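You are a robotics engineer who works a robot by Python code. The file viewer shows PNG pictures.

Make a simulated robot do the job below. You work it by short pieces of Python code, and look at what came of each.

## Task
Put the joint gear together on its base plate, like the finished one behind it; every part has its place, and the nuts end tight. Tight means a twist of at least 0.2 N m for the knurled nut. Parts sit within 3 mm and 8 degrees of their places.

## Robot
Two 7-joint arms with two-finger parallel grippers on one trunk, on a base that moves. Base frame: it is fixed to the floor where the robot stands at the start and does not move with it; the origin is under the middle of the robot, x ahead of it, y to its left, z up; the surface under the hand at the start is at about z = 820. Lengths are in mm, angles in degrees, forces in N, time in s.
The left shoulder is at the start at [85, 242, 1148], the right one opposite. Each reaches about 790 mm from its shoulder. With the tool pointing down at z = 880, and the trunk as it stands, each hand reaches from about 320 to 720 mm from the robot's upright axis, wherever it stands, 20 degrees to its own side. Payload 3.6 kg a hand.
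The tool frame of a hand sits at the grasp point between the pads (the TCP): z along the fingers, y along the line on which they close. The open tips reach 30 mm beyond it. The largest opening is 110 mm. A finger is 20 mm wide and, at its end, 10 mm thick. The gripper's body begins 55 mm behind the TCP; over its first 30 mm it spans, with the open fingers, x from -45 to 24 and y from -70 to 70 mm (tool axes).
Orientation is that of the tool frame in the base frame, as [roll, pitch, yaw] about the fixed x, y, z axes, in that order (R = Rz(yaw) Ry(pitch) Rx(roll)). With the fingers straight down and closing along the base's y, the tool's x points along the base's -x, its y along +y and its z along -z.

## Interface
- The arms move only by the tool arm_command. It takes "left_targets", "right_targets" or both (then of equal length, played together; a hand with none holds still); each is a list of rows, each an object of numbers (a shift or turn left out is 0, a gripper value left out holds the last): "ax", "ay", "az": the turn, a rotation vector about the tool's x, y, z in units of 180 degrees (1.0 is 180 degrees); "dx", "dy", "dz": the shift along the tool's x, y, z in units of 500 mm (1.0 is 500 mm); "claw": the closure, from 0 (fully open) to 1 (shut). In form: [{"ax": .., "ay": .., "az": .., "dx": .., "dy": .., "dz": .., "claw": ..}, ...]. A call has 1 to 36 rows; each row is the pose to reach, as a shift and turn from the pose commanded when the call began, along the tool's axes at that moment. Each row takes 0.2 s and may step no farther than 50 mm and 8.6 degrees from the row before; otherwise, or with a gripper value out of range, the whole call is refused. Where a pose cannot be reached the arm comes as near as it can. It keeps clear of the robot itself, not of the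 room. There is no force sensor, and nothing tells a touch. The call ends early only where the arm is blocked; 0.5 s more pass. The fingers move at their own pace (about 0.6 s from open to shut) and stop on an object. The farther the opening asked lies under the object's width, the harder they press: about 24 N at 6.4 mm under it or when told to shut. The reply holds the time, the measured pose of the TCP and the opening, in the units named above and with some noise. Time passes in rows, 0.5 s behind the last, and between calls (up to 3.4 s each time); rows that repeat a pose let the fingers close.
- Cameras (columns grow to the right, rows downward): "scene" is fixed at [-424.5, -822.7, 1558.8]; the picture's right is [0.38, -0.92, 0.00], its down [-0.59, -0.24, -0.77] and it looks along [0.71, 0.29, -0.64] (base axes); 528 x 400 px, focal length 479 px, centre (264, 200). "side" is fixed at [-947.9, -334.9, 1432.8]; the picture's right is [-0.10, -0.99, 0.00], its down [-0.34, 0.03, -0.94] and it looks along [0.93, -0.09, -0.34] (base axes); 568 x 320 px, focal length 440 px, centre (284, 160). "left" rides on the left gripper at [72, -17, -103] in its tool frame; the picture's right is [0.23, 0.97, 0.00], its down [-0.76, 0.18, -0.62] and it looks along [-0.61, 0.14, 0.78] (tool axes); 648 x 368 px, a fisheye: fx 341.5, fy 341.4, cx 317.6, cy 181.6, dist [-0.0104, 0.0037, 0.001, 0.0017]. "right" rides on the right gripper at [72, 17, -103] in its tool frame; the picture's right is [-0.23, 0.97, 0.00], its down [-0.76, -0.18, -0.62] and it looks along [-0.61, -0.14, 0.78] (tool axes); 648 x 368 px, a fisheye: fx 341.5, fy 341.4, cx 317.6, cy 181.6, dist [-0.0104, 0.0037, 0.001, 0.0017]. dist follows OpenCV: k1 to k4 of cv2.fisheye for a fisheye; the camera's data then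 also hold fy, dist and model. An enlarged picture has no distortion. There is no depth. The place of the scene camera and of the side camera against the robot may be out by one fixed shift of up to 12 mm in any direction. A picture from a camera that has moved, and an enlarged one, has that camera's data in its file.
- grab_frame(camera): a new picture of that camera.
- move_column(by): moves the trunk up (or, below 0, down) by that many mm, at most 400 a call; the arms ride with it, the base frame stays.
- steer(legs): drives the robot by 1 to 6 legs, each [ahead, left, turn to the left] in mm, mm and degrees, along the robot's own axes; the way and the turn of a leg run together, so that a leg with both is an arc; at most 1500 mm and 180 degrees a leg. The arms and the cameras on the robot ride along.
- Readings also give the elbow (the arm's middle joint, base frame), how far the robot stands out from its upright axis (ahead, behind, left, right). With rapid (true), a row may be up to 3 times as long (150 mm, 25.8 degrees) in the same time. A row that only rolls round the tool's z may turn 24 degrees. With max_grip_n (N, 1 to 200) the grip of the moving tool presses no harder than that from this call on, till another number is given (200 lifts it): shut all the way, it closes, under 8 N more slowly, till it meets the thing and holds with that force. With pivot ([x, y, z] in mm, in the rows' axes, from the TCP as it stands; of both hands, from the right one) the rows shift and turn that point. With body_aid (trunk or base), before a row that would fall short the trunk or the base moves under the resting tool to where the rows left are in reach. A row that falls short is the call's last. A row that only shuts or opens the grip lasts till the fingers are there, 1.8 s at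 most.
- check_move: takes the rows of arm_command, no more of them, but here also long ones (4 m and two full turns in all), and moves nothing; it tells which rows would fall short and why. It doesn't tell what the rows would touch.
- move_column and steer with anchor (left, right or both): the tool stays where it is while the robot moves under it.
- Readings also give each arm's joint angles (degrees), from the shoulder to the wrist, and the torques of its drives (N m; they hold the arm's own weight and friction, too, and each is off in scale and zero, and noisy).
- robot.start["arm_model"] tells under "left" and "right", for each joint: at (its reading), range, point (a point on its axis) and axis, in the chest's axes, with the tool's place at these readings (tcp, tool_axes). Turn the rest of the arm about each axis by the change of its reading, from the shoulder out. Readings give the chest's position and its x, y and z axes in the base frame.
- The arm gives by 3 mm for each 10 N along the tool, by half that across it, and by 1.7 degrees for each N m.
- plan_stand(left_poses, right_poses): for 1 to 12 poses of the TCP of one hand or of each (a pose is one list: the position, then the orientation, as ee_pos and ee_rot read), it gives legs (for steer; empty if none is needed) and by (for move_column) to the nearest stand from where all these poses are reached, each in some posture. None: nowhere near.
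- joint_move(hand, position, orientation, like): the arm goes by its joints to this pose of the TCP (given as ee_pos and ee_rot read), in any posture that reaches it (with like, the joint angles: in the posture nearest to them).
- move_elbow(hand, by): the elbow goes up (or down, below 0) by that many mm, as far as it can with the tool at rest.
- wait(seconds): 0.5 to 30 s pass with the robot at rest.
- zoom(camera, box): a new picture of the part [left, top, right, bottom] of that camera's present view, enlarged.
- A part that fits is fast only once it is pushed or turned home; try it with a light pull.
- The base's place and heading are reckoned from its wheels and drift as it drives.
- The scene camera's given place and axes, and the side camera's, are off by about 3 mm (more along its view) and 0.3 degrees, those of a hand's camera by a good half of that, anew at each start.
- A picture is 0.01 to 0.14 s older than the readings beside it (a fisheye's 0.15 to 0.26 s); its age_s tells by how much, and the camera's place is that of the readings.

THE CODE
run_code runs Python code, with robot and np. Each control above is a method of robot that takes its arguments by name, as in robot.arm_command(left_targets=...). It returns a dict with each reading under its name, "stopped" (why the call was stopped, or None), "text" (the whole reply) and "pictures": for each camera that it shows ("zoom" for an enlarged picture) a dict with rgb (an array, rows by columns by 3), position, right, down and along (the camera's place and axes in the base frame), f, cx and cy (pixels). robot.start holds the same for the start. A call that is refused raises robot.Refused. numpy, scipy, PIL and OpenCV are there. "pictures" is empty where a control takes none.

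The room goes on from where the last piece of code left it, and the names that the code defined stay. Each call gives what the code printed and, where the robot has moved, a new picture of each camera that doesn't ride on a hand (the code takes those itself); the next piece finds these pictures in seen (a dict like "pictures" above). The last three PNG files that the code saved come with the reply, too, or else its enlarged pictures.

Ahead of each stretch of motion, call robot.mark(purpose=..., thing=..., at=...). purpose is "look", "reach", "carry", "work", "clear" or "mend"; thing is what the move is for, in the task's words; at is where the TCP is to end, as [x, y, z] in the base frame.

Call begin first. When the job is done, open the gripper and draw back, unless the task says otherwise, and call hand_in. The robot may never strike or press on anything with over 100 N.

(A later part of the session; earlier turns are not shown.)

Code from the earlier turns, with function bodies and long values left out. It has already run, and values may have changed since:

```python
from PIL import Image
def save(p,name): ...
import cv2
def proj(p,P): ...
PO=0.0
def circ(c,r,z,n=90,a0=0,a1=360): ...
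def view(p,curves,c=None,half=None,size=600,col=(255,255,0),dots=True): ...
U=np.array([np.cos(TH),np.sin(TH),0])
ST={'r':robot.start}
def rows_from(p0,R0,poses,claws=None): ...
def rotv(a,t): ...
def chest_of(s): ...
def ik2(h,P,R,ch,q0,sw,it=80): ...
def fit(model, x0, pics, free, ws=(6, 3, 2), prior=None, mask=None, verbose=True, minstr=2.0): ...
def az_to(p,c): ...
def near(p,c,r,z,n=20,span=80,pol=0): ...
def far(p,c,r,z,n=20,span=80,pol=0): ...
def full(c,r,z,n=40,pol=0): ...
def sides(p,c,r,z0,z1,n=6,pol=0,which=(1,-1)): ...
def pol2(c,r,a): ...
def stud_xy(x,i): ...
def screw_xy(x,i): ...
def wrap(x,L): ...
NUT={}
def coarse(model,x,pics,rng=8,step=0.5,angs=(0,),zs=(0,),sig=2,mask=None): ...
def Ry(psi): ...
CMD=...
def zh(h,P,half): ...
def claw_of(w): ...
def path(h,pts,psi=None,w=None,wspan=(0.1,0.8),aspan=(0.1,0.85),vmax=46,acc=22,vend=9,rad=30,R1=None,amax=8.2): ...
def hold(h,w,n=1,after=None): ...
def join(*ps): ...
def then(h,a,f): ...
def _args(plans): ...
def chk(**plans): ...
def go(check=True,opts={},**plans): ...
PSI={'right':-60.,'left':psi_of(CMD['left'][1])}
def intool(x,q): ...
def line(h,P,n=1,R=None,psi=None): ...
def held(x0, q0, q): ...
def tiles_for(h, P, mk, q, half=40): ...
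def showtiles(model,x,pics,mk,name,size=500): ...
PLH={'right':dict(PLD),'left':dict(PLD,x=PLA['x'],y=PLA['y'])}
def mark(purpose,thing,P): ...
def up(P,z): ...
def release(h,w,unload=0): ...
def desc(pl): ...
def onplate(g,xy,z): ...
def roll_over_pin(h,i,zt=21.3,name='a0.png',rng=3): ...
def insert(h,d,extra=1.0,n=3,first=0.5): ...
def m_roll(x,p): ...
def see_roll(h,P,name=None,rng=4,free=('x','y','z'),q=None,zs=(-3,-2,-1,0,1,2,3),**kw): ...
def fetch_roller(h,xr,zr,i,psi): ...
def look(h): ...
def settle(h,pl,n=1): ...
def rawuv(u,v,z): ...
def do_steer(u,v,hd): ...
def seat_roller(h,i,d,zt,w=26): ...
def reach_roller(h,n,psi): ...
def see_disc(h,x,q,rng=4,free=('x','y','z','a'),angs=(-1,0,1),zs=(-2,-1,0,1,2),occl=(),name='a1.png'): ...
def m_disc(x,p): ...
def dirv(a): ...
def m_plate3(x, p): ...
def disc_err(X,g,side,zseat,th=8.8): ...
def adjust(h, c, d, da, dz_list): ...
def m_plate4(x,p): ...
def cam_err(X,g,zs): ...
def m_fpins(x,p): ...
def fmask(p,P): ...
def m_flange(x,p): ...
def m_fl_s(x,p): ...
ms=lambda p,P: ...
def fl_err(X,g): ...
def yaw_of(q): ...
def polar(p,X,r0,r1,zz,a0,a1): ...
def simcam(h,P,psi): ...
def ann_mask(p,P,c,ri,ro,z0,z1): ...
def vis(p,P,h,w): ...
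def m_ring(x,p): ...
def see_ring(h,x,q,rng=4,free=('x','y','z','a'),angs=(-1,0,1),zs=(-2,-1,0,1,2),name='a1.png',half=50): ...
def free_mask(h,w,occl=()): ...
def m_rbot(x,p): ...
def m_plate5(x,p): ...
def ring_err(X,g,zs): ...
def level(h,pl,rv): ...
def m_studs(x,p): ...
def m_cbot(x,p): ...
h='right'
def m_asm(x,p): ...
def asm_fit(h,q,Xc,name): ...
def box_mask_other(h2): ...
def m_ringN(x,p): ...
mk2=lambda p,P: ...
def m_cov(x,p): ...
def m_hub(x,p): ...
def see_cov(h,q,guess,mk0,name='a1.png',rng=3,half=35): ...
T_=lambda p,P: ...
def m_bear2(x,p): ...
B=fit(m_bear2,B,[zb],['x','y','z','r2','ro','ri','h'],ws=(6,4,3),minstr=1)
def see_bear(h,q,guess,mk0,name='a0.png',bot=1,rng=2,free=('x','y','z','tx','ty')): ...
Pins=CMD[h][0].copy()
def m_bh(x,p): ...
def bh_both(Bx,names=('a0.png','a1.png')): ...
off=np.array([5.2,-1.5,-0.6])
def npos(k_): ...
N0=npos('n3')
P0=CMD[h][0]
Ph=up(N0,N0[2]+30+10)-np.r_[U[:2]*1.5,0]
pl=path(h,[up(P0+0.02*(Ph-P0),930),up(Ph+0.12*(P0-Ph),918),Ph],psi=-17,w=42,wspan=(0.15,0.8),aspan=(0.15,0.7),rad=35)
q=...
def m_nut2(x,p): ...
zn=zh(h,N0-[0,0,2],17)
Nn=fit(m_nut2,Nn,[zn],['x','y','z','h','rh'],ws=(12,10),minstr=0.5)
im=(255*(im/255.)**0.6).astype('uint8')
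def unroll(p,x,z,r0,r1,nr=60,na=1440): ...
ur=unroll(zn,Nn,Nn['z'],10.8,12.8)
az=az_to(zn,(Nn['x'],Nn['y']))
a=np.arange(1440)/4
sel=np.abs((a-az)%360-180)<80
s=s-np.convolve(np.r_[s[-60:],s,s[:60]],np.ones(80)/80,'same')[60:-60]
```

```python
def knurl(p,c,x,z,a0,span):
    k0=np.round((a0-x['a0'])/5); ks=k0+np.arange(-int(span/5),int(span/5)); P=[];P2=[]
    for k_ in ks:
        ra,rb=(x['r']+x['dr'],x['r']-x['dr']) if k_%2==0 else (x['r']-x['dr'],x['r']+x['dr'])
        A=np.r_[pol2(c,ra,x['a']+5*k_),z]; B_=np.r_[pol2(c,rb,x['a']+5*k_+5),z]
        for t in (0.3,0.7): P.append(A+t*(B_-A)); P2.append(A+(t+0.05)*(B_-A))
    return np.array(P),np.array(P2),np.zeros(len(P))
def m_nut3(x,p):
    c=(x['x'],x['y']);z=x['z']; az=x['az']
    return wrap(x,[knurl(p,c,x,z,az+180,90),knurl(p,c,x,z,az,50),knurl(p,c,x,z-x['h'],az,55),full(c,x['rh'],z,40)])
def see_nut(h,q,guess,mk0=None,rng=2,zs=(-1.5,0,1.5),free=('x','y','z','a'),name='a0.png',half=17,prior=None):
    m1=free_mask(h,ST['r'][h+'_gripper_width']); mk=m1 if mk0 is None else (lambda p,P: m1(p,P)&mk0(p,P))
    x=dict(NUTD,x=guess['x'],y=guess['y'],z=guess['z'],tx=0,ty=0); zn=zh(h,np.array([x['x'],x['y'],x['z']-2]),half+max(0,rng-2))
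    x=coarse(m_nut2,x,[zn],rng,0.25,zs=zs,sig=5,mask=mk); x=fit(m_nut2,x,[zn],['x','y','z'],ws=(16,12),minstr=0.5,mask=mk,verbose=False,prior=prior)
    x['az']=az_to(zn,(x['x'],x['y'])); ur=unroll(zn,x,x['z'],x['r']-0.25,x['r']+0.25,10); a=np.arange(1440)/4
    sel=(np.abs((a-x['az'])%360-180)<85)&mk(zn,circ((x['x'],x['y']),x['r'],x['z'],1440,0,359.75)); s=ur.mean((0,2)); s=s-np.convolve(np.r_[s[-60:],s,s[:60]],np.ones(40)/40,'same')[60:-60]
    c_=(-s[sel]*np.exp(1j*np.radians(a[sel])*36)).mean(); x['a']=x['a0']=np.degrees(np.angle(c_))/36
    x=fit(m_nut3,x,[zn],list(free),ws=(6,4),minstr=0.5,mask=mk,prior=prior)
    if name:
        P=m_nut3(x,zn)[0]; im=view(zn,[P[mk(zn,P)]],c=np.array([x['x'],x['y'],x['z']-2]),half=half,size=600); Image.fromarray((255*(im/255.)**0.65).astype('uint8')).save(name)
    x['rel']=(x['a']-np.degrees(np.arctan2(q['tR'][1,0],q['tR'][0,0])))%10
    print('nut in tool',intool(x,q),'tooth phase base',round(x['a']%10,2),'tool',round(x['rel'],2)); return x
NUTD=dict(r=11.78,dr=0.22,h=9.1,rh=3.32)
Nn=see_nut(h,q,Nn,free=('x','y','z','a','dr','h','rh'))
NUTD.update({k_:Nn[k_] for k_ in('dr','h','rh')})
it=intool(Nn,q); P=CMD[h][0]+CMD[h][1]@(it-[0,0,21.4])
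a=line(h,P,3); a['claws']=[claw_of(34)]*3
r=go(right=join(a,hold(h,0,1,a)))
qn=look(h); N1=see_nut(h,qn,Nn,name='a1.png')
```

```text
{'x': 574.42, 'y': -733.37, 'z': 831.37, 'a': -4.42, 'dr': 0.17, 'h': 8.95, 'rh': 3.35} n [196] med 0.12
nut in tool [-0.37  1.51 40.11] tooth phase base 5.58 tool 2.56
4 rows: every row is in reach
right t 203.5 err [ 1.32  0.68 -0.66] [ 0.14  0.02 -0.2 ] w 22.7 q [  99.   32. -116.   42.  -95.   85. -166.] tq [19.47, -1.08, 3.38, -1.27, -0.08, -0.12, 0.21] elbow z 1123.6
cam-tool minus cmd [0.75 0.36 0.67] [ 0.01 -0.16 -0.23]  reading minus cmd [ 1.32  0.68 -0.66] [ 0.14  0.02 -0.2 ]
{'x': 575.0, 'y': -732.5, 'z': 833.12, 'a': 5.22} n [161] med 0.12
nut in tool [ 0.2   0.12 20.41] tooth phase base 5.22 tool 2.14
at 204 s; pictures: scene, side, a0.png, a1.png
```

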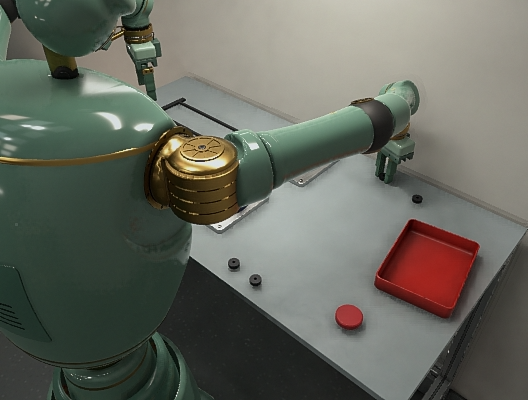

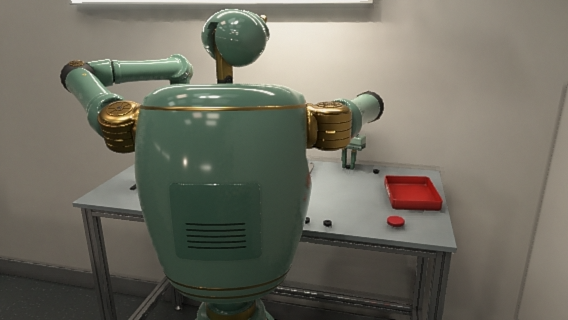

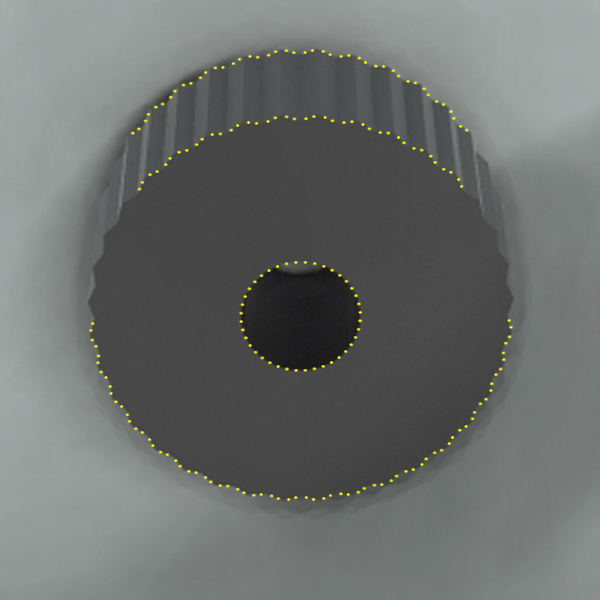

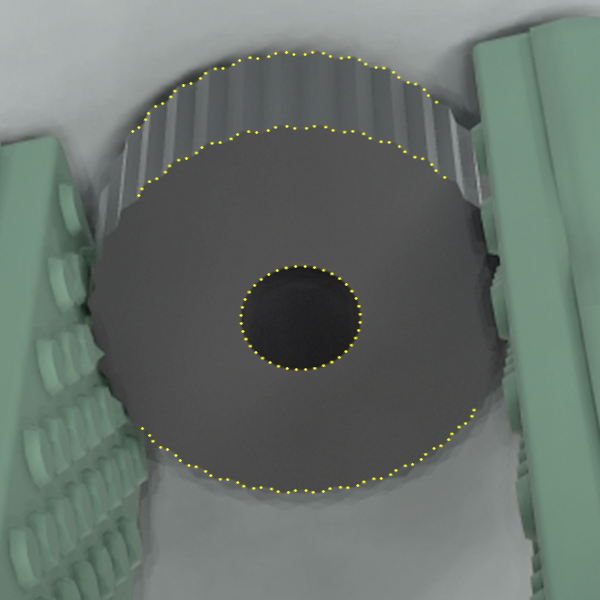

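```python
gR=dict(PLH['right'],x=347.0,y=-391.8,z=830.4,a=-19.65)
it=intool(N1,qn); S=np.r_[stud_xy(gR,3),gR['z']+45.9]; psi=55
P0=CMD[h][0]; Ph=S+[-0.8,0,3.5+13]-Ry(psi)@it-[0,0,0.6]; print(Ph)
pl=path(h,[up(P0+0.10*(Ph-P0),912),up(Ph,926),Ph],psi=psi,aspan=(0.25,0.92),rad=35)
desc(pl)
ch=chest_of(ST['r']); qq_=ST['r']['right_joint angles']; js=[]
for p_,R_ in pl['poses']:
    qq_,e,el=ik2('right',p_,R_,ch,qq_,72); js.append(round(qq_[6]))
print(js); chk(right=pl)
```

```text
[ 374.69 -451.43  912.61]
[[779, -491, 871], [760, -477, 902], [727, -454, 914], [699, -434, 915], [677, -419, 917], [657, -405, 918], [638, -392, 919], [619, -379, 920], [600, -365, 921], [580, -351, 922], [558, -336, 923], [531, -317, 925], [510, -302, 923], [505, -299, 913]]
[-163, -156, -148, -148, -149, -152, -155, -158, -161, -163, -165, -166, -163, -161]
14 rows: every row is in reach
at 204 s; pictures: scene, side
```

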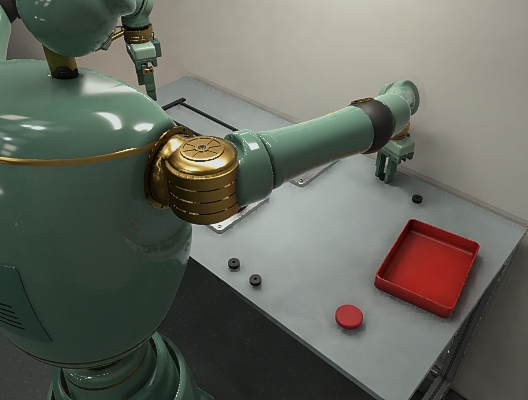

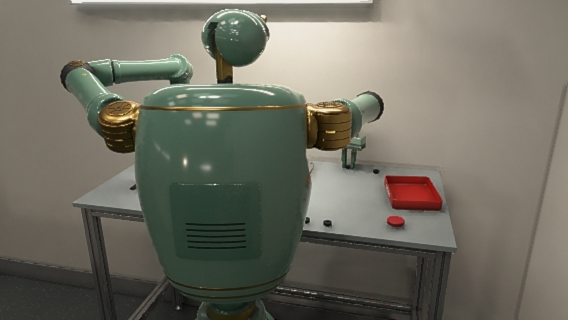

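```python
mark('carry','knurled nut',Ph-[0,0,4])
r=go(check=False,right=pl)
q=look(h); save(q,'a0.png'); zn=zh(h,S+[0,0,4],30); save(zn,'a1.png')
ql=look('left'); save(zh('left',S+[0,0,3],35),'a2.png')
```

```text
right t 207.2 err [ 0.51 -0.37  0.99] [0.11 0.2  0.1 ] w 22.7 q [ 117.   31. -116.  120. -109.   80. -160.] tq [14.31, -1.16, 5.59, 0.15, -0.12, -0.14, 0.15] elbow z 1211.4
cam-tool minus cmd [-0.09  0.44  1.24] [0.22 0.14 0.11]  reading minus cmd [ 0.71 -0.57  1.29] [0.11 0.2  0.1 ]
cam-tool minus cmd [0.37 1.05 0.7 ] [ 0.    0.09 -0.3 ]  reading minus cmd [ 0.34 -0.42 -1.8 ] [ 0.14  0.15 -0.2 ]
at 208 s; pictures: scene, side, a0.png, a1.png, a2.png
```

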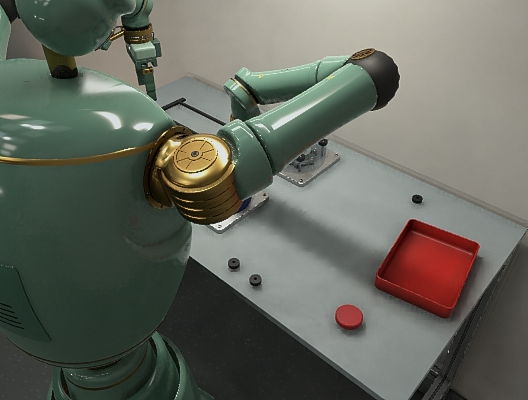

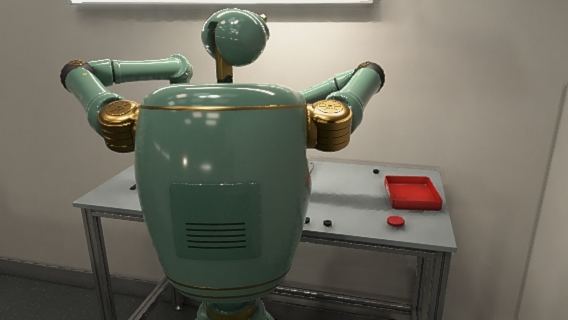

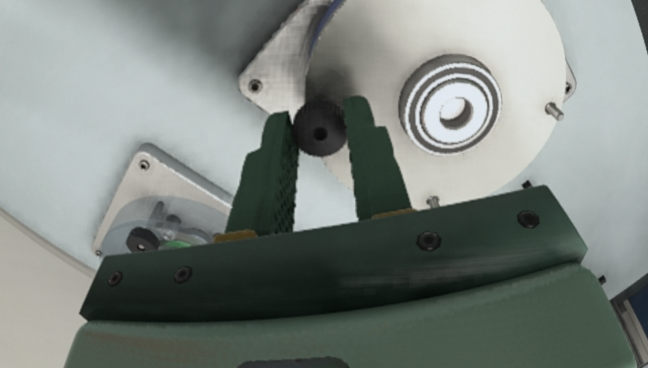

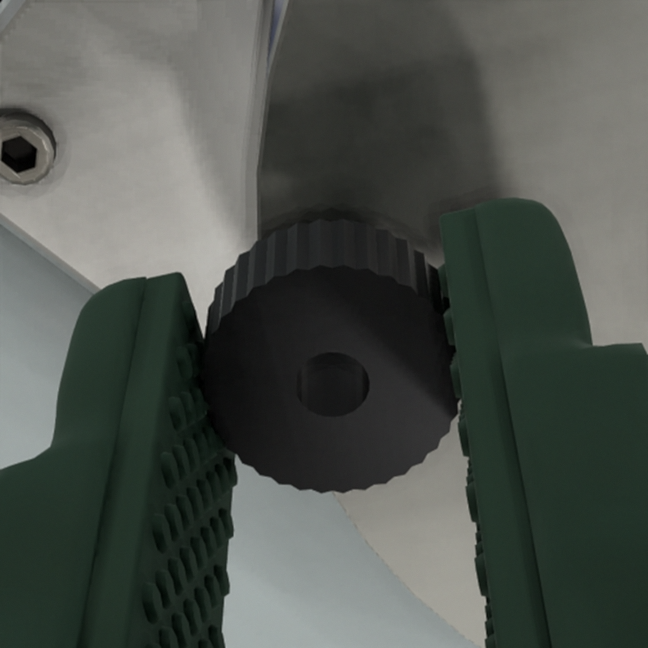

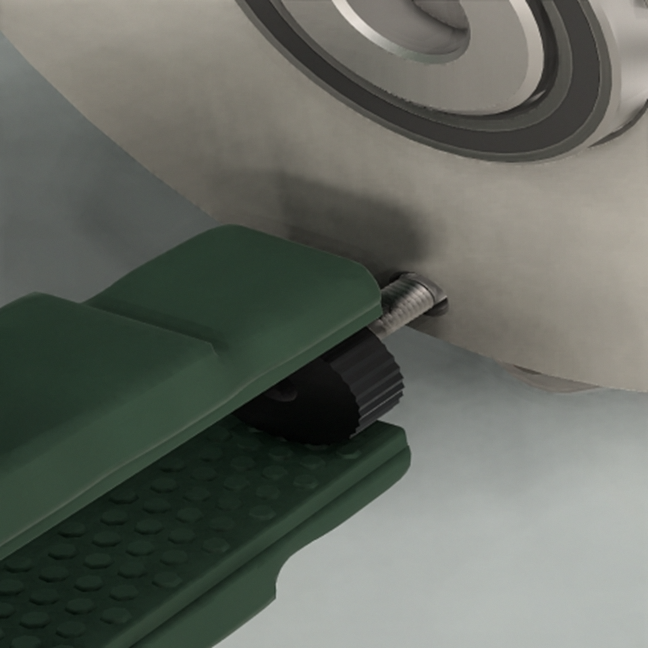

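```python
def m_top(x,p):
    c=(x['x'],x['y']); z=x['z']; L=[]
    for i in range(4):
        s=stud_xy(x,i)
        if i not in x['done']: L+=[sides(p,s,2.98,z+36,z+43,8),far(p,s,2.95,z+x['hs']-1.2,12,70),near(p,s,x['rtip'],z+x['hs'],14,100)]
        s=screw_xy(x,i); L+=[near(p,s,x['rsc'],z,20,80),far(p,s,x['rsc'],z+x['hsc'],20,80)]
    cc=(x['x']+x['cx'],x['y']+x['cy']); bc=(x['x']+x['bx'],x['y']+x['by'])
    L+=[far(p,cc,74.93,z+34.1-0.8,50,85)]
    if x.get('bear',1): L+=[full(bc,B['r1'],z+x['zb_'],36),full(bc,B['r2'],z+x['zb_'],36)]
    return wrap(x,L)
TOP=dict(cx=0.3,cy=0.3,bx=0.4,by=0.7,zb_=42.1,done=[])
def see_top(h,q,guess,occl=(),name='a1.png',rng=3,mk0=None,free=('x','y','z','a','cx','cy','bx','by','zb_','tx','ty')):
    g=dict(guess,tx=0,ty=0,**TOP)
    oc=list(occl)+[(*stud_xy(g,i),12.8,g['z']+37.5,g['z']+47.2) for i in g['done']]
    m1=free_mask(h,ST['r'][h+'_gripper_width'],oc+[(g['x'],g['y'],74,g['z']+1,g['z']+32.5)]); mk=m1 if mk0 is None else (lambda p,P: m1(p,P)&mk0(p,P))
    TP=tiles_for(h,m_top(g,q)[0],mk,q,half=32)
    g=coarse(m_top,g,TP,rng,0.25,zs=(-2,-1,0,1,2),sig=3,mask=mk)
    g=fit(m_top,g,TP,['x','y','z'],ws=(8,5),mask=mk,minstr=1,verbose=False)
    pr={k_:(TOP[k_],0.1) for k_ in('cx','cy','bx','by','zb_')}; pr.update(a=(guess['a'],0.1),tx=(0,0.1),ty=(0,0.1))
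    g=fit(m_top,g,TP,list(free),ws=(4,3),mask=mk,minstr=1,prior={k_:v for k_,v in pr.items() if k_ in free})
    if name: showtiles(m_top,g,TP,mk,name,400)
    return g
def stud_tip(g,i): return onplate(g,stud_xy(g,i),45.9)
N2=see_nut(h,q,held(N1,qn,q),rng=1,zs=(0,))
g=see_top(h,q,dict(gR,z=gR['z']+0.7),[(N2['x'],N2['y'],12.8,N2['z']-9.5,N2['z'])])
nb=q['tp']+q['tR']@(intool(N1,qn)+[0,0,13]); print('stud tip minus nut bottom',stud_tip(g,3)-nb)
```

```text
{'x': 374.4, 'y': -450.88, 'z': 893.22, 'a': -2.47} n [161] med 0.28
nut in tool [ 0.1   0.11 20.62] tooth phase base 7.53 tool 2.12
{'x': 346.56, 'y': -389.99, 'z': 831.2, 'a': -19.73, 'cx': 0.72, 'cy': 0.7, 'bx': 0.59, 'by': 0.44, 'zb_': 42.4, 'tx': 0.07, 'ty': -0.04} n [92, 40, 59, 43, 36, 82] med 0.26
stud tip minus nut bottom [ 0.42  1.15 -3.39]
at 208 s; pictures: a0.png, a1.png
```

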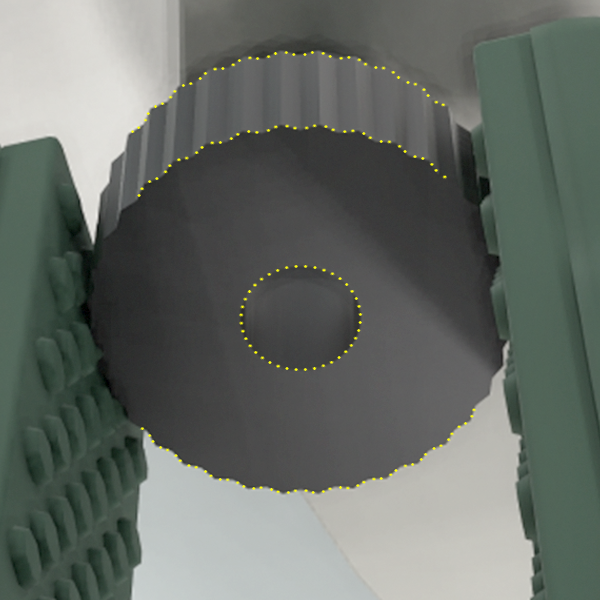

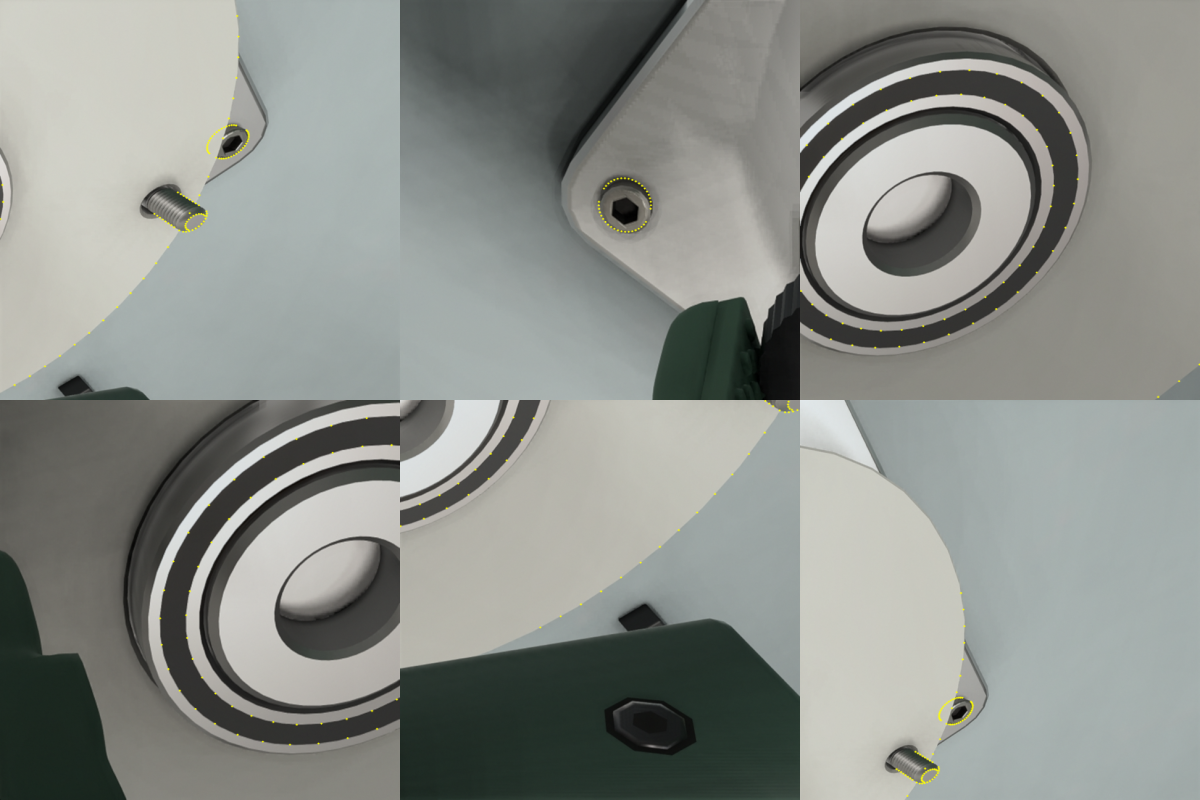

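```python
TOP.update(cx=0.6,cy=0.6,bx=0.55,by=0.5,zb_=42.3)
pl=adjust(h,np.zeros(3),[0.42,1.15],0,[-1.2,-3.5,-6.0])
r=go(right=pl)
def nut_state(i,Nprev,qprev,gprev,names=('a0.png','a1.png'),rng=2):
    q=look(h); Nn=see_nut(h,q,held(Nprev,qprev,q),rng=1.5,zs=(-1,0,1),name=names[0])
    g=see_top(h,q,gprev,[(Nn['x'],Nn['y'],12.8,Nn['z']-9.5,Nn['z'])],name=names[1],rng=rng)
    S=stud_tip(g,i); print('stud minus nut xy',(S[:2]-[Nn['x'],Nn['y']]).round(2),'nut top over plate',round(Nn['z']-(S[2]-45.9),2),'TCP over plate',round(q['tp'][2]-(S[2]-45.9),2),'stud minus TCP',(S-q['tp'])[:2].round(2))
    return Nn,q,g
N3,q3,g=nut_state(3,N2,q,g)
ql=look('left'); save(zh('left',S+[0,0,3],25),'a2.png')
```

```text
3 rows: every row is in reach
right t 208.6 err [ 0.89 -1.72  1.59] [0.11 0.2  0.1 ] w 22.7 q [ 116.   31. -117.  119. -110.   80. -159.] tq [14.22, -1.73, 5.51, -0.15, -0.17, -0.12, 0.18] elbow z 1207.7
cam-tool minus cmd [-1.59  0.79  0.55] [0.11 0.25 0.26]  reading minus cmd [ 0.89 -1.72  1.49] [0.11 0.2  0.1 ]
{'x': 373.29, 'y': -449.42, 'z': 886.52, 'a': -2.32} n [162] med 0.46
nut in tool [ 0.1   0.11 20.64] tooth phase base 7.68 tool 2.12
{'x': 344.13, 'y': -389.9, 'z': 830.46, 'a': -19.59, 'cx': 0.66, 'cy': 0.71, 'bx': 0.64, 'by': 0.5, 'zb_': 42.34, 'tx': 0.0, 'ty': 0.04} n [88, 40, 57, 42, 81] med 0.29
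stud minus nut xy [-0.81 -0.09] nut top over plate 56.08 TCP over plate 76.72 stud minus TCP [-1.05 -0.02]
cam-tool minus cmd [0.38 1.05 0.71] [ 0.    0.08 -0.31]  reading minus cmd [ 0.44 -0.52 -1.8 ] [ 0.14  0.15 -0.2 ]
at 209 s; pictures: scene, side, a0.png, a1.png, a2.png
```

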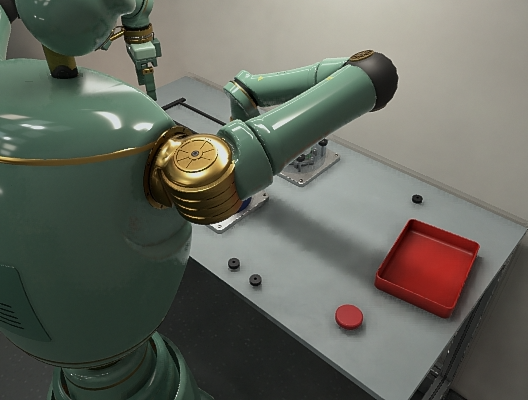

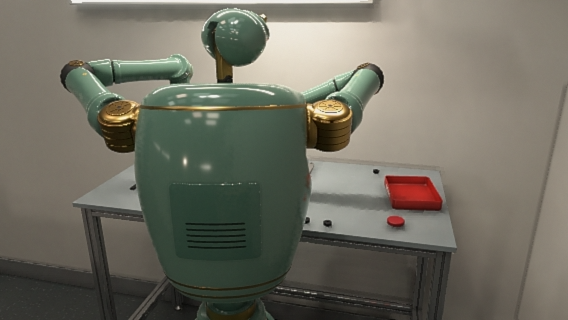

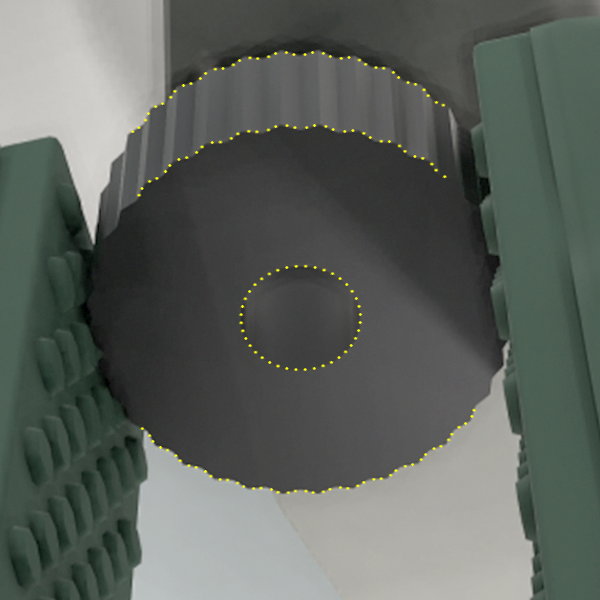

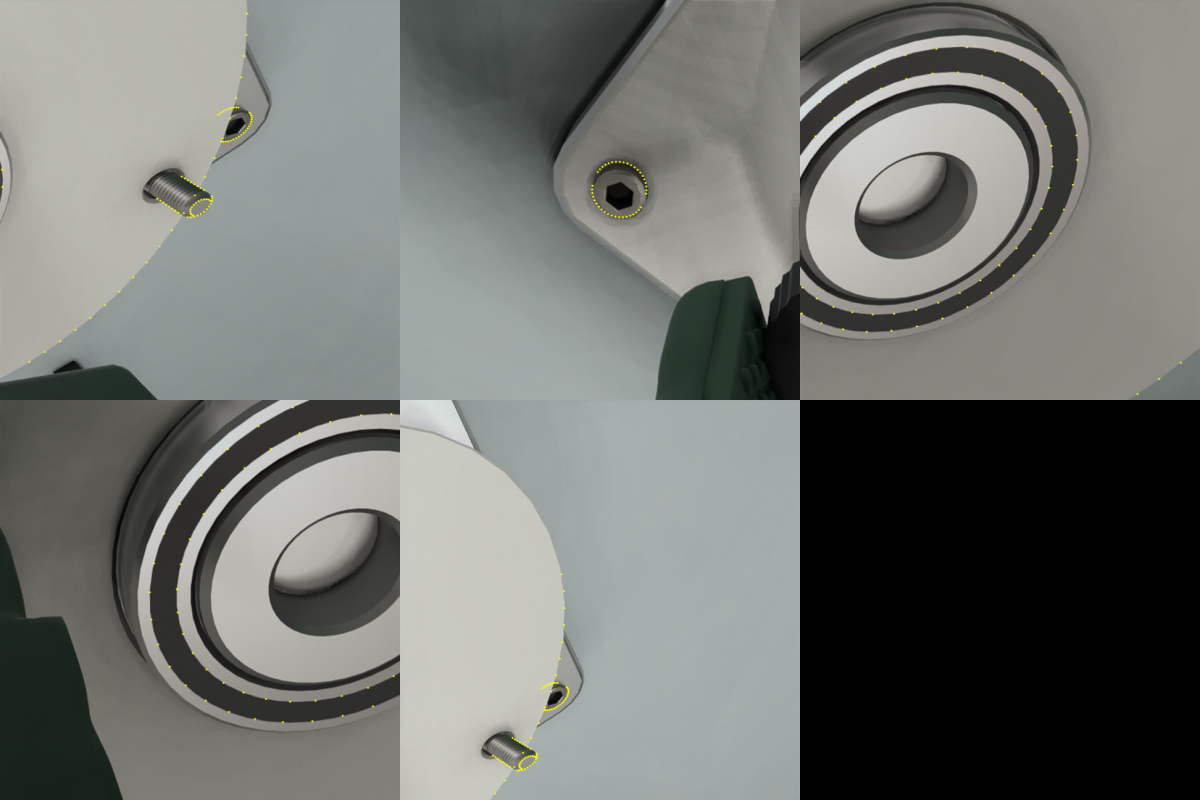

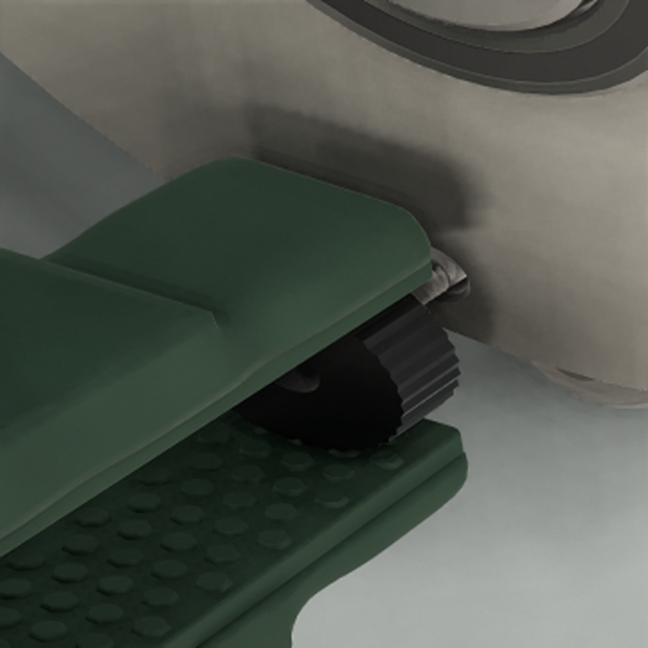

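```python
pl=adjust(h,np.zeros(3),[-0.6,-0.05],0,[-2,-4.0])
r=go(right=pl)
N4,q4,g=nut_state(3,N3,q3,g,names=(None,None))
ql=look('left'); save(zh('left',S+[0,0,3],25),'a2.png')
```

```text
2 rows: every row is in reach
right t 209.7 err [0.29 0.03 1.29] [0.11 0.2  0.1 ] w 22.7 q [ 116.   31. -117.  119. -110.   79. -159.] tq [14.05, -1.75, 5.51, 0.2, -0.18, -0.15, 0.22] elbow z 1207.0
cam-tool minus cmd [-0.18  0.11  0.91] [0.17 0.22 0.15]  reading minus cmd [ 1.19 -0.37  2.39] [0.11 0.2  0.1 ]
{'x': 374.06, 'y': -450.15, 'z': 882.95, 'a': -2.45} n [161] med 0.42
nut in tool [ 0.14  0.12 20.57] tooth phase base 7.55 tool 2.1
{'x': 345.63, 'y': -390.54, 'z': 830.44, 'a': -19.63, 'cx': 0.61, 'cy': 0.68, 'bx': 0.54, 'by': 0.25, 'zb_': 42.47, 'tx': 0.05, 'ty': 0.01} n [84, 40, 53, 46, 77] med 0.26
stud minus nut xy [-0.15 -0.08] nut top over plate 52.57 TCP over plate 73.14 stud minus TCP [-0.41  0.  ]
cam-tool minus cmd [0.29 0.95 0.81] [ 0.    0.08 -0.31]  reading minus cmd [ 0.34 -0.52 -1.7 ] [ 0.14  0.15 -0.2 ]
at 210 s; pictures: scene, side, a2.png
```

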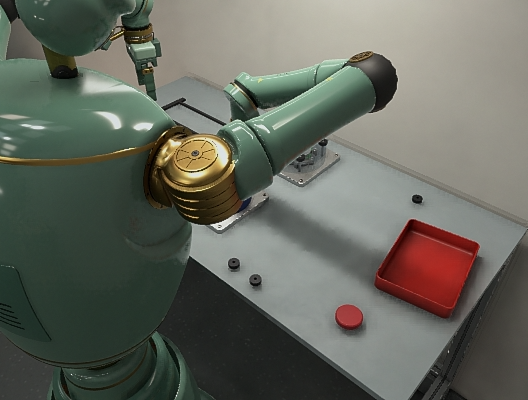

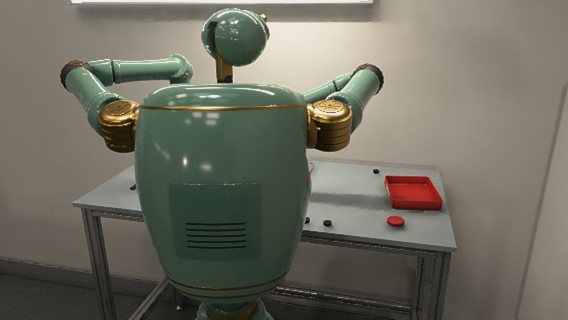

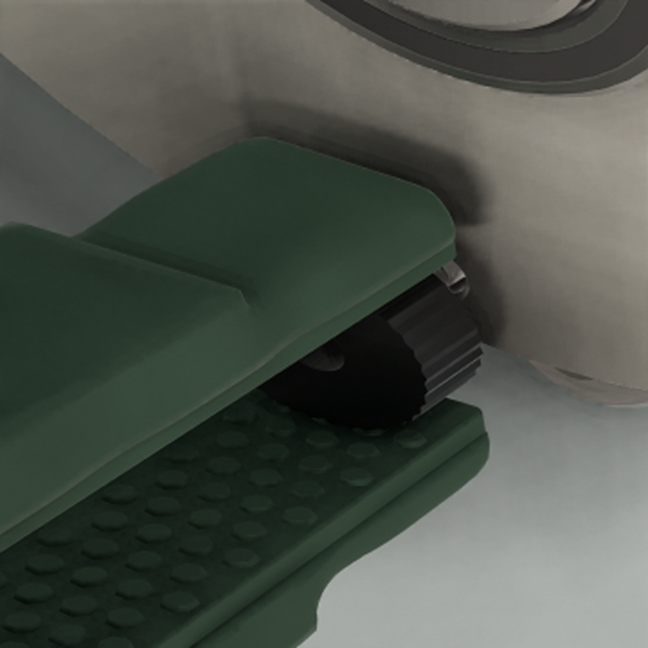

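```python
pl=adjust(h,np.zeros(3),[-0.2,0],0,[-3.0])
r=go(right=pl)
N5,q5,g=nut_state(3,N4,q4,g,names=(None,None))
```

```text
1 rows: every row is in reach
right t 210.6 err [0.39 0.33 3.99] [0.16 0.12 0.1 ] w 22.7 q [ 115.   31. -117.  119. -110.   79. -159.] tq [12.34, -1.8, 4.11, -0.15, -0.14, -0.13, 0.13] elbow z 1206.1
cam-tool minus cmd [-0.88 -0.05  3.03] [0.22 0.06 0.11]  reading minus cmd [0.39 0.33 3.99] [0.16 0.12 0.1 ]
{'x': 373.1, 'y': -450.34, 'z': 882.01, 'a': -2.94} n [161] med 0.2
nut in tool [ 0.27  0.15 20.63] tooth phase base 7.06 tool 1.65
{'x': 345.2, 'y': -390.54, 'z': 830.67, 'a': -19.66, 'cx': 0.6, 'cy': 0.68, 'bx': 0.52, 'by': 0.24, 'zb_': 42.48, 'tx': 0.08, 'ty': -0.12} n [85, 40, 57, 43, 79] med 0.29
stud minus nut xy [0.25 0.09] nut top over plate 51.36 TCP over plate 71.99 stud minus TCP [-0.08  0.13]
at 211 s; pictures: scene, side, 857_zoom.png, 858_zoom.png, 859_zoom.png
```

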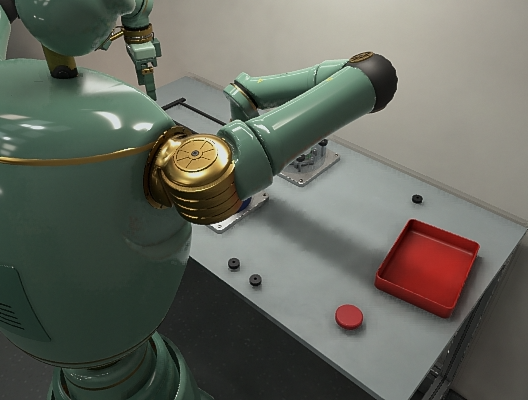

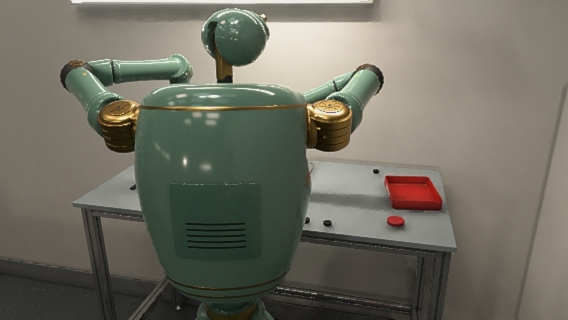

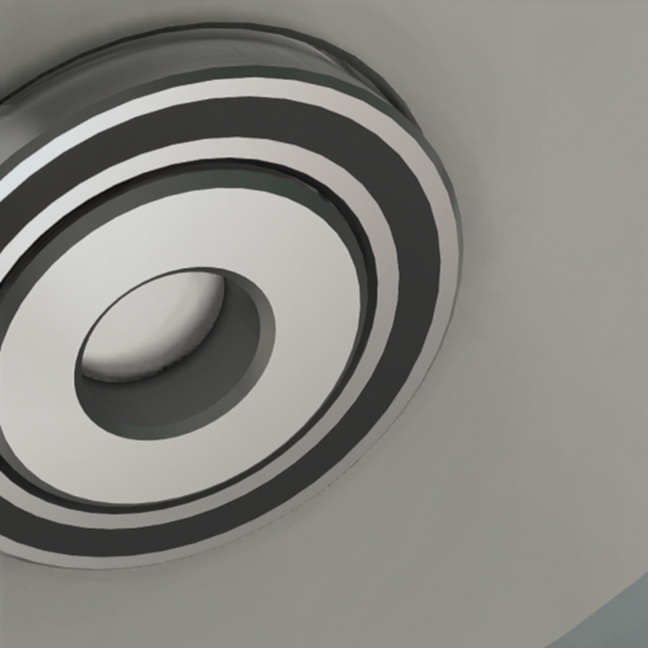

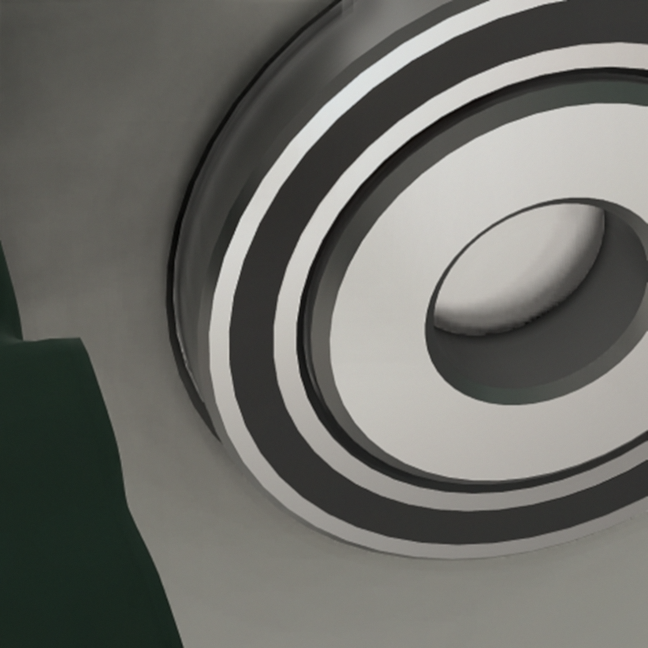

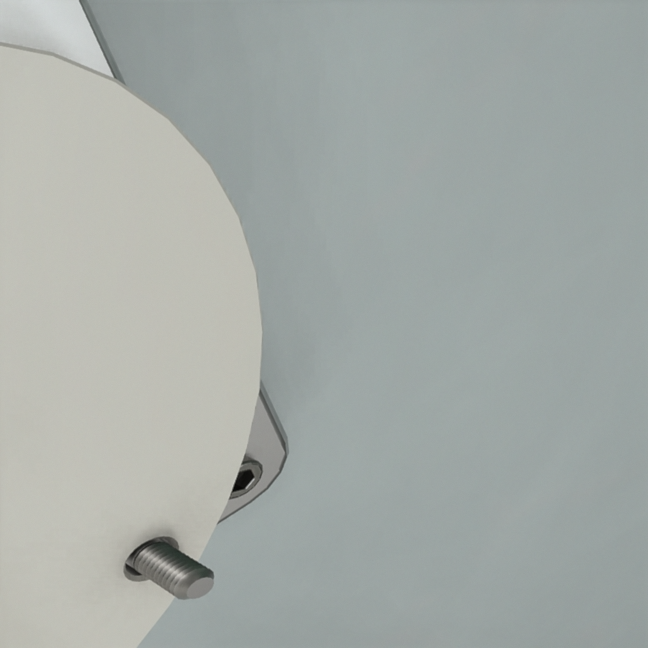

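```python
def roll(h,deg,dz=0.0,step=23.5):
    # deg>0: clockwise seen from above
    p0,R0=CMD[h]; n=int(np.ceil(abs(deg)/step)); ts=np.linspace(0,1,n+1)[1:]
    return dict(poses=[(p0+R0@[0,0,dz*t],R0@rotv([0,0,1],np.radians(deg*t))) for t in ts],claws=[None]*n,psi=PSI[h]-deg,w=None)
pl=roll(h,322)
kw,n=_args(dict(right=pl)); print([{k_:round(v,3) for k_,v in r_.items()} for r_ in kw['right_targets']][::3]); chk(right=pl)
```

```text
[{'dx': 0.0, 'dy': 0.0, 'dz': 0.0, 'ax': 0.0, 'ay': -0.0, 'az': 0.128}, {'dx': 0.0, 'dy': 0.0, 'dz': 0.0, 'ax': -0.0, 'ay': 0.0, 'az': 0.511}, {'dx': 0.0, 'dy': 0.0, 'dz': 0.0, 'ax': -0.0, 'ay': 0.0, 'az': 0.894}, {'dx': 0.0, 'dy': 0.0, 'dz': 0.0, 'ax': 0.0, 'ay': 0.0, 'az': -0.722}, {'dx': 0.0, 'dy': 0.0, 'dz': 0.0, 'ax': -0.0, 'ay': -0.0, 'az': -0.339}]
14 rows: right hand would fall short: row 8, 9, 10, 11, 12, 13, 14 (row 8: joint 7 at its end (1 is at the shoulder); short by 1.0 mm and 158.0 degrees; another posture of the arm reaches the last pose; with body_aid the robot looks for a place from which the rows are in reach)
at 211 s; pictures: scene, side
```

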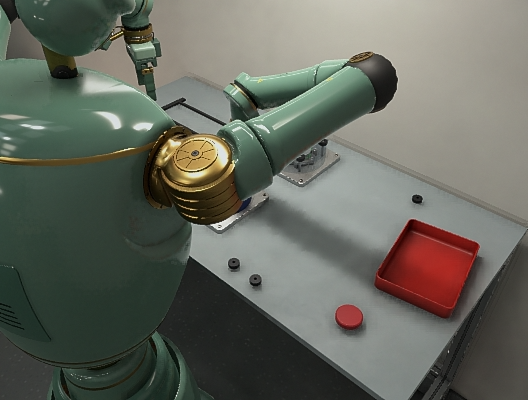

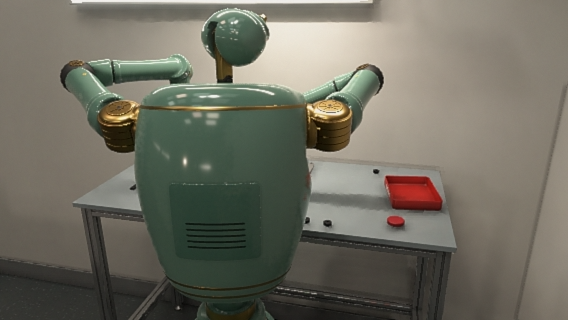

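```python
_rows_from0=rows_from
def rows_from(p0,R0,poses,claws):
    rows=_rows_from0(p0,R0,poses,claws); prev=np.zeros(3)
    for r_ in rows:
        v=np.array([r_['ax'],r_['ay'],r_['az']]); n_=np.linalg.norm(v)
        if n_>1e-6:
            c=[v+2*k_*v/n_ for k_ in(-1,0,1)]; v=min(c,key=lambda u:np.linalg.norm(u-prev))
        r_['ax'],r_['ay'],r_['az']=map(float,v); prev=v
    return rows
kw,n=_args(dict(right=pl)); print([round(r_['az'],3) for r_ in kw['right_targets']]); chk(right=pl)
```

```text
[0.128, 0.256, 0.383, 0.511, 0.639, 0.767, 0.894, 1.022, 1.15, 1.278, 1.406, 1.533, 1.661, 1.789]
14 rows: every row is in reach
at 211 s; pictures: scene, side
```

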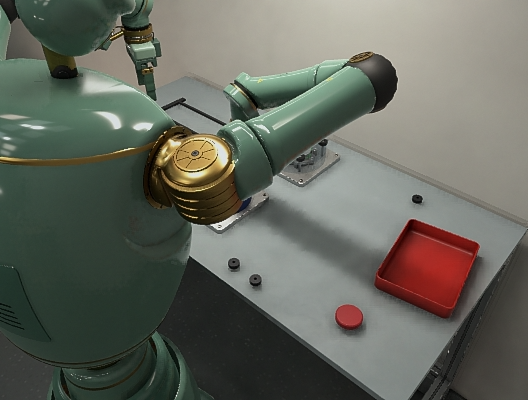

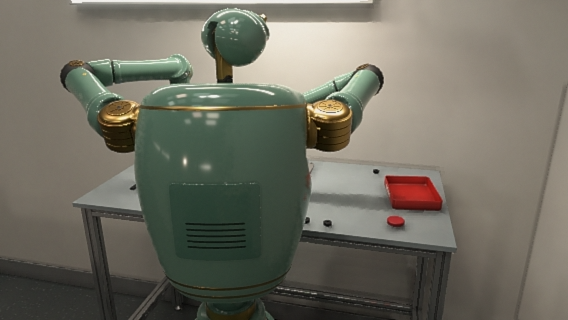

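```python
mark('work','knurled nut',CMD[h][0])
r=go(check=False,right=pl)
N6,q6,g=nut_state(3,N5,q5,g,rng=3)
ql=look('left'); save(zh('left',S+[0,0,-3],25),'a2.png')
```

```text
right t 214.3 err [ 0.59 -0.27  2.19] [0.12 0.07 0.  ] w 22.7 q [  79.   34.  -77.  119. -147.  123.  139.] tq [13.28, -0.38, 4.54, 1.57, -0.14, -0.25, 0.22] elbow z 1053.4
cam-tool minus cmd [-1.34  0.93  2.91] [0.24 0.09 0.19]  reading minus cmd [ 0.69 -0.27  2.19] [0.12 0.07 0.1 ]
{'x': 372.75, 'y': -449.45, 'z': 881.89, 'a': 4.65} n [160] med 0.27
nut in tool [ 0.19  0.14 20.62] tooth phase base 4.65 tool 1.16
{'x': 344.62, 'y': -389.55, 'z': 831.48, 'a': -19.62, 'cx': 0.34, 'cy': 0.61, 'bx': 0.6, 'by': 0.28, 'zb_': 42.3, 'tx': 0.06, 'ty': -0.04} n [49, 55, 40, 29] med 0.24
stud minus nut xy [0.12 0.22] nut top over plate 50.46 TCP over plate 71.08 stud minus TCP [-0.1   0.17]
cam-tool minus cmd [0.01 1.05 0.82] [ 0.    0.07 -0.31]  reading minus cmd [ 0.04 -0.52 -1.6 ] [ 0.14  0.15 -0.2 ]
at 215 s; pictures: scene, side, a0.png, a1.png, a2.png
```

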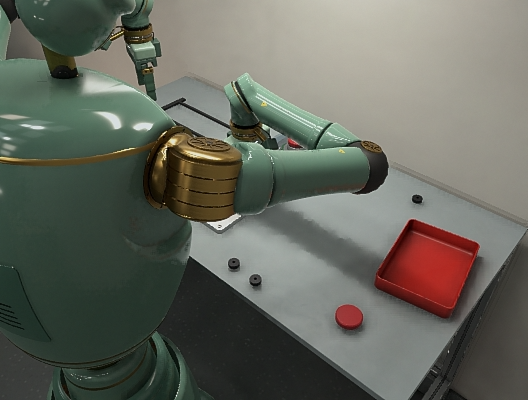

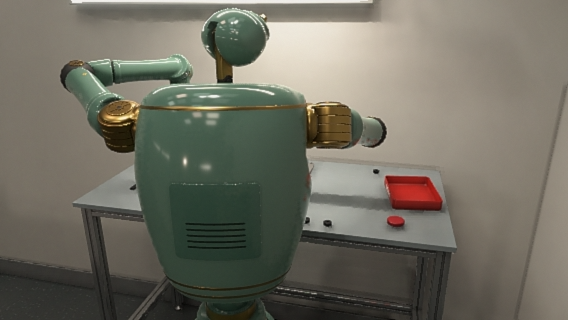

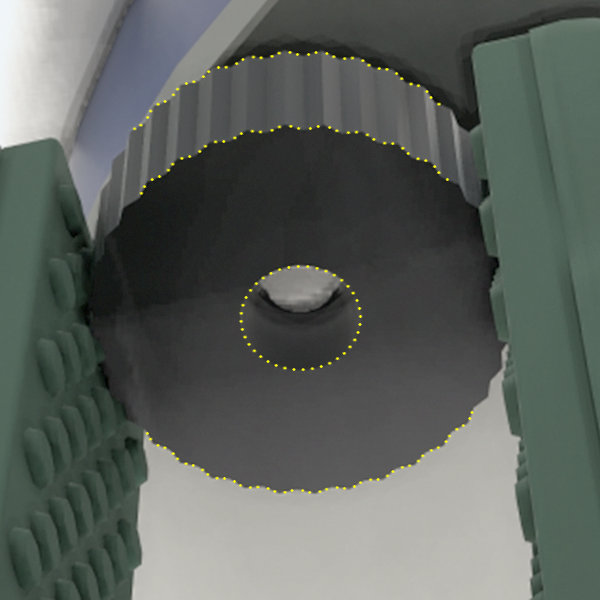

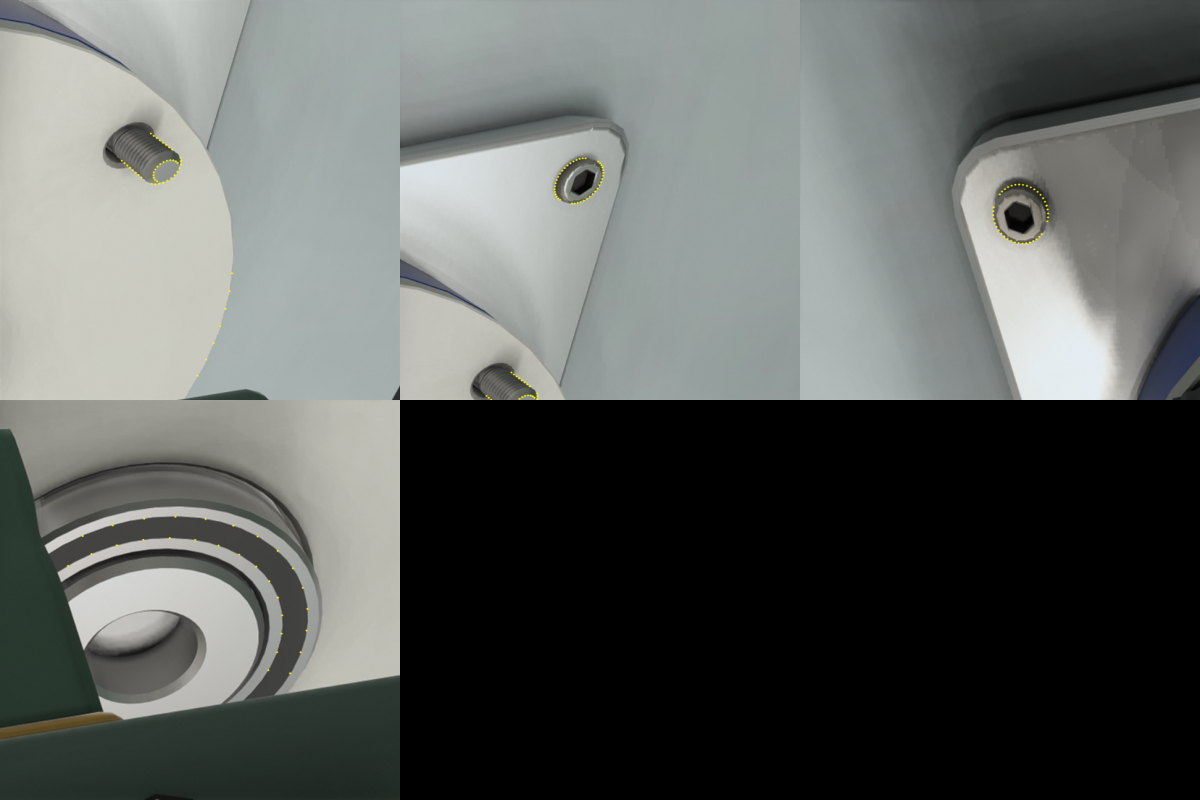

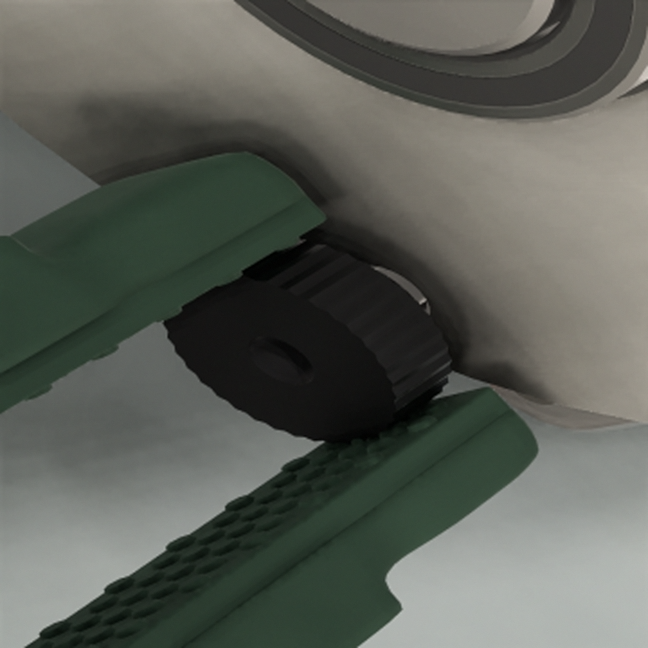

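```python
def stroke(h,back,fwd,w=31,dz=0.0):
    a=hold(h,w,1)
    a=then(h,a,lambda:roll(h,-back,dz))
    a=join(a,hold(h,0,1,a))
    return then(h,a,lambda:roll(h,fwd))
pl=stroke(h,328,328)
r=go(right=pl)
N7,q7,g=nut_state(3,dict(N6,z=N6['z']+0.4),q6,g,names=('a0.png',None),rng=3)
```

```text
30 rows: every row is in reach
right t 222.1 err [ 0.29  0.33 -0.01] [ 0.06  0.19 -0.3 ] w 22.3 q [  80.   34.  -78.  119. -146.  122.  141.] tq [14.82, -0.89, 6.74, 1.53, -0.48, -0.21, 0.2] elbow z 1056.5
cam-tool minus cmd [-1.1   0.64 -0.14] [0.13 0.28 0.04]  reading minus cmd [ 0.29  0.33 -0.01] [-0.07  0.12 -0.1 ]
{'x': 372.81, 'y': -450.11, 'z': 879.96, 'a': -4.3} n [158] med 0.26
nut in tool [ 0.53  0.15 19.51] tooth phase base 5.7 tool 2.37
{'x': 344.49, 'y': -390.29, 'z': 830.45, 'a': -19.49, 'cx': 0.31, 'cy': 0.62, 'bx': 0.56, 'by': 0.36, 'zb_': 42.3, 'tx': 0.02, 'ty': 0.02} n [49, 62, 40, 28] med 0.27
stud minus nut xy [0.12 0.23] nut top over plate 49.54 TCP over plate 69.06 stud minus TCP [-0.28 -0.19]
at 223 s; pictures: scene, side, a0.png
```

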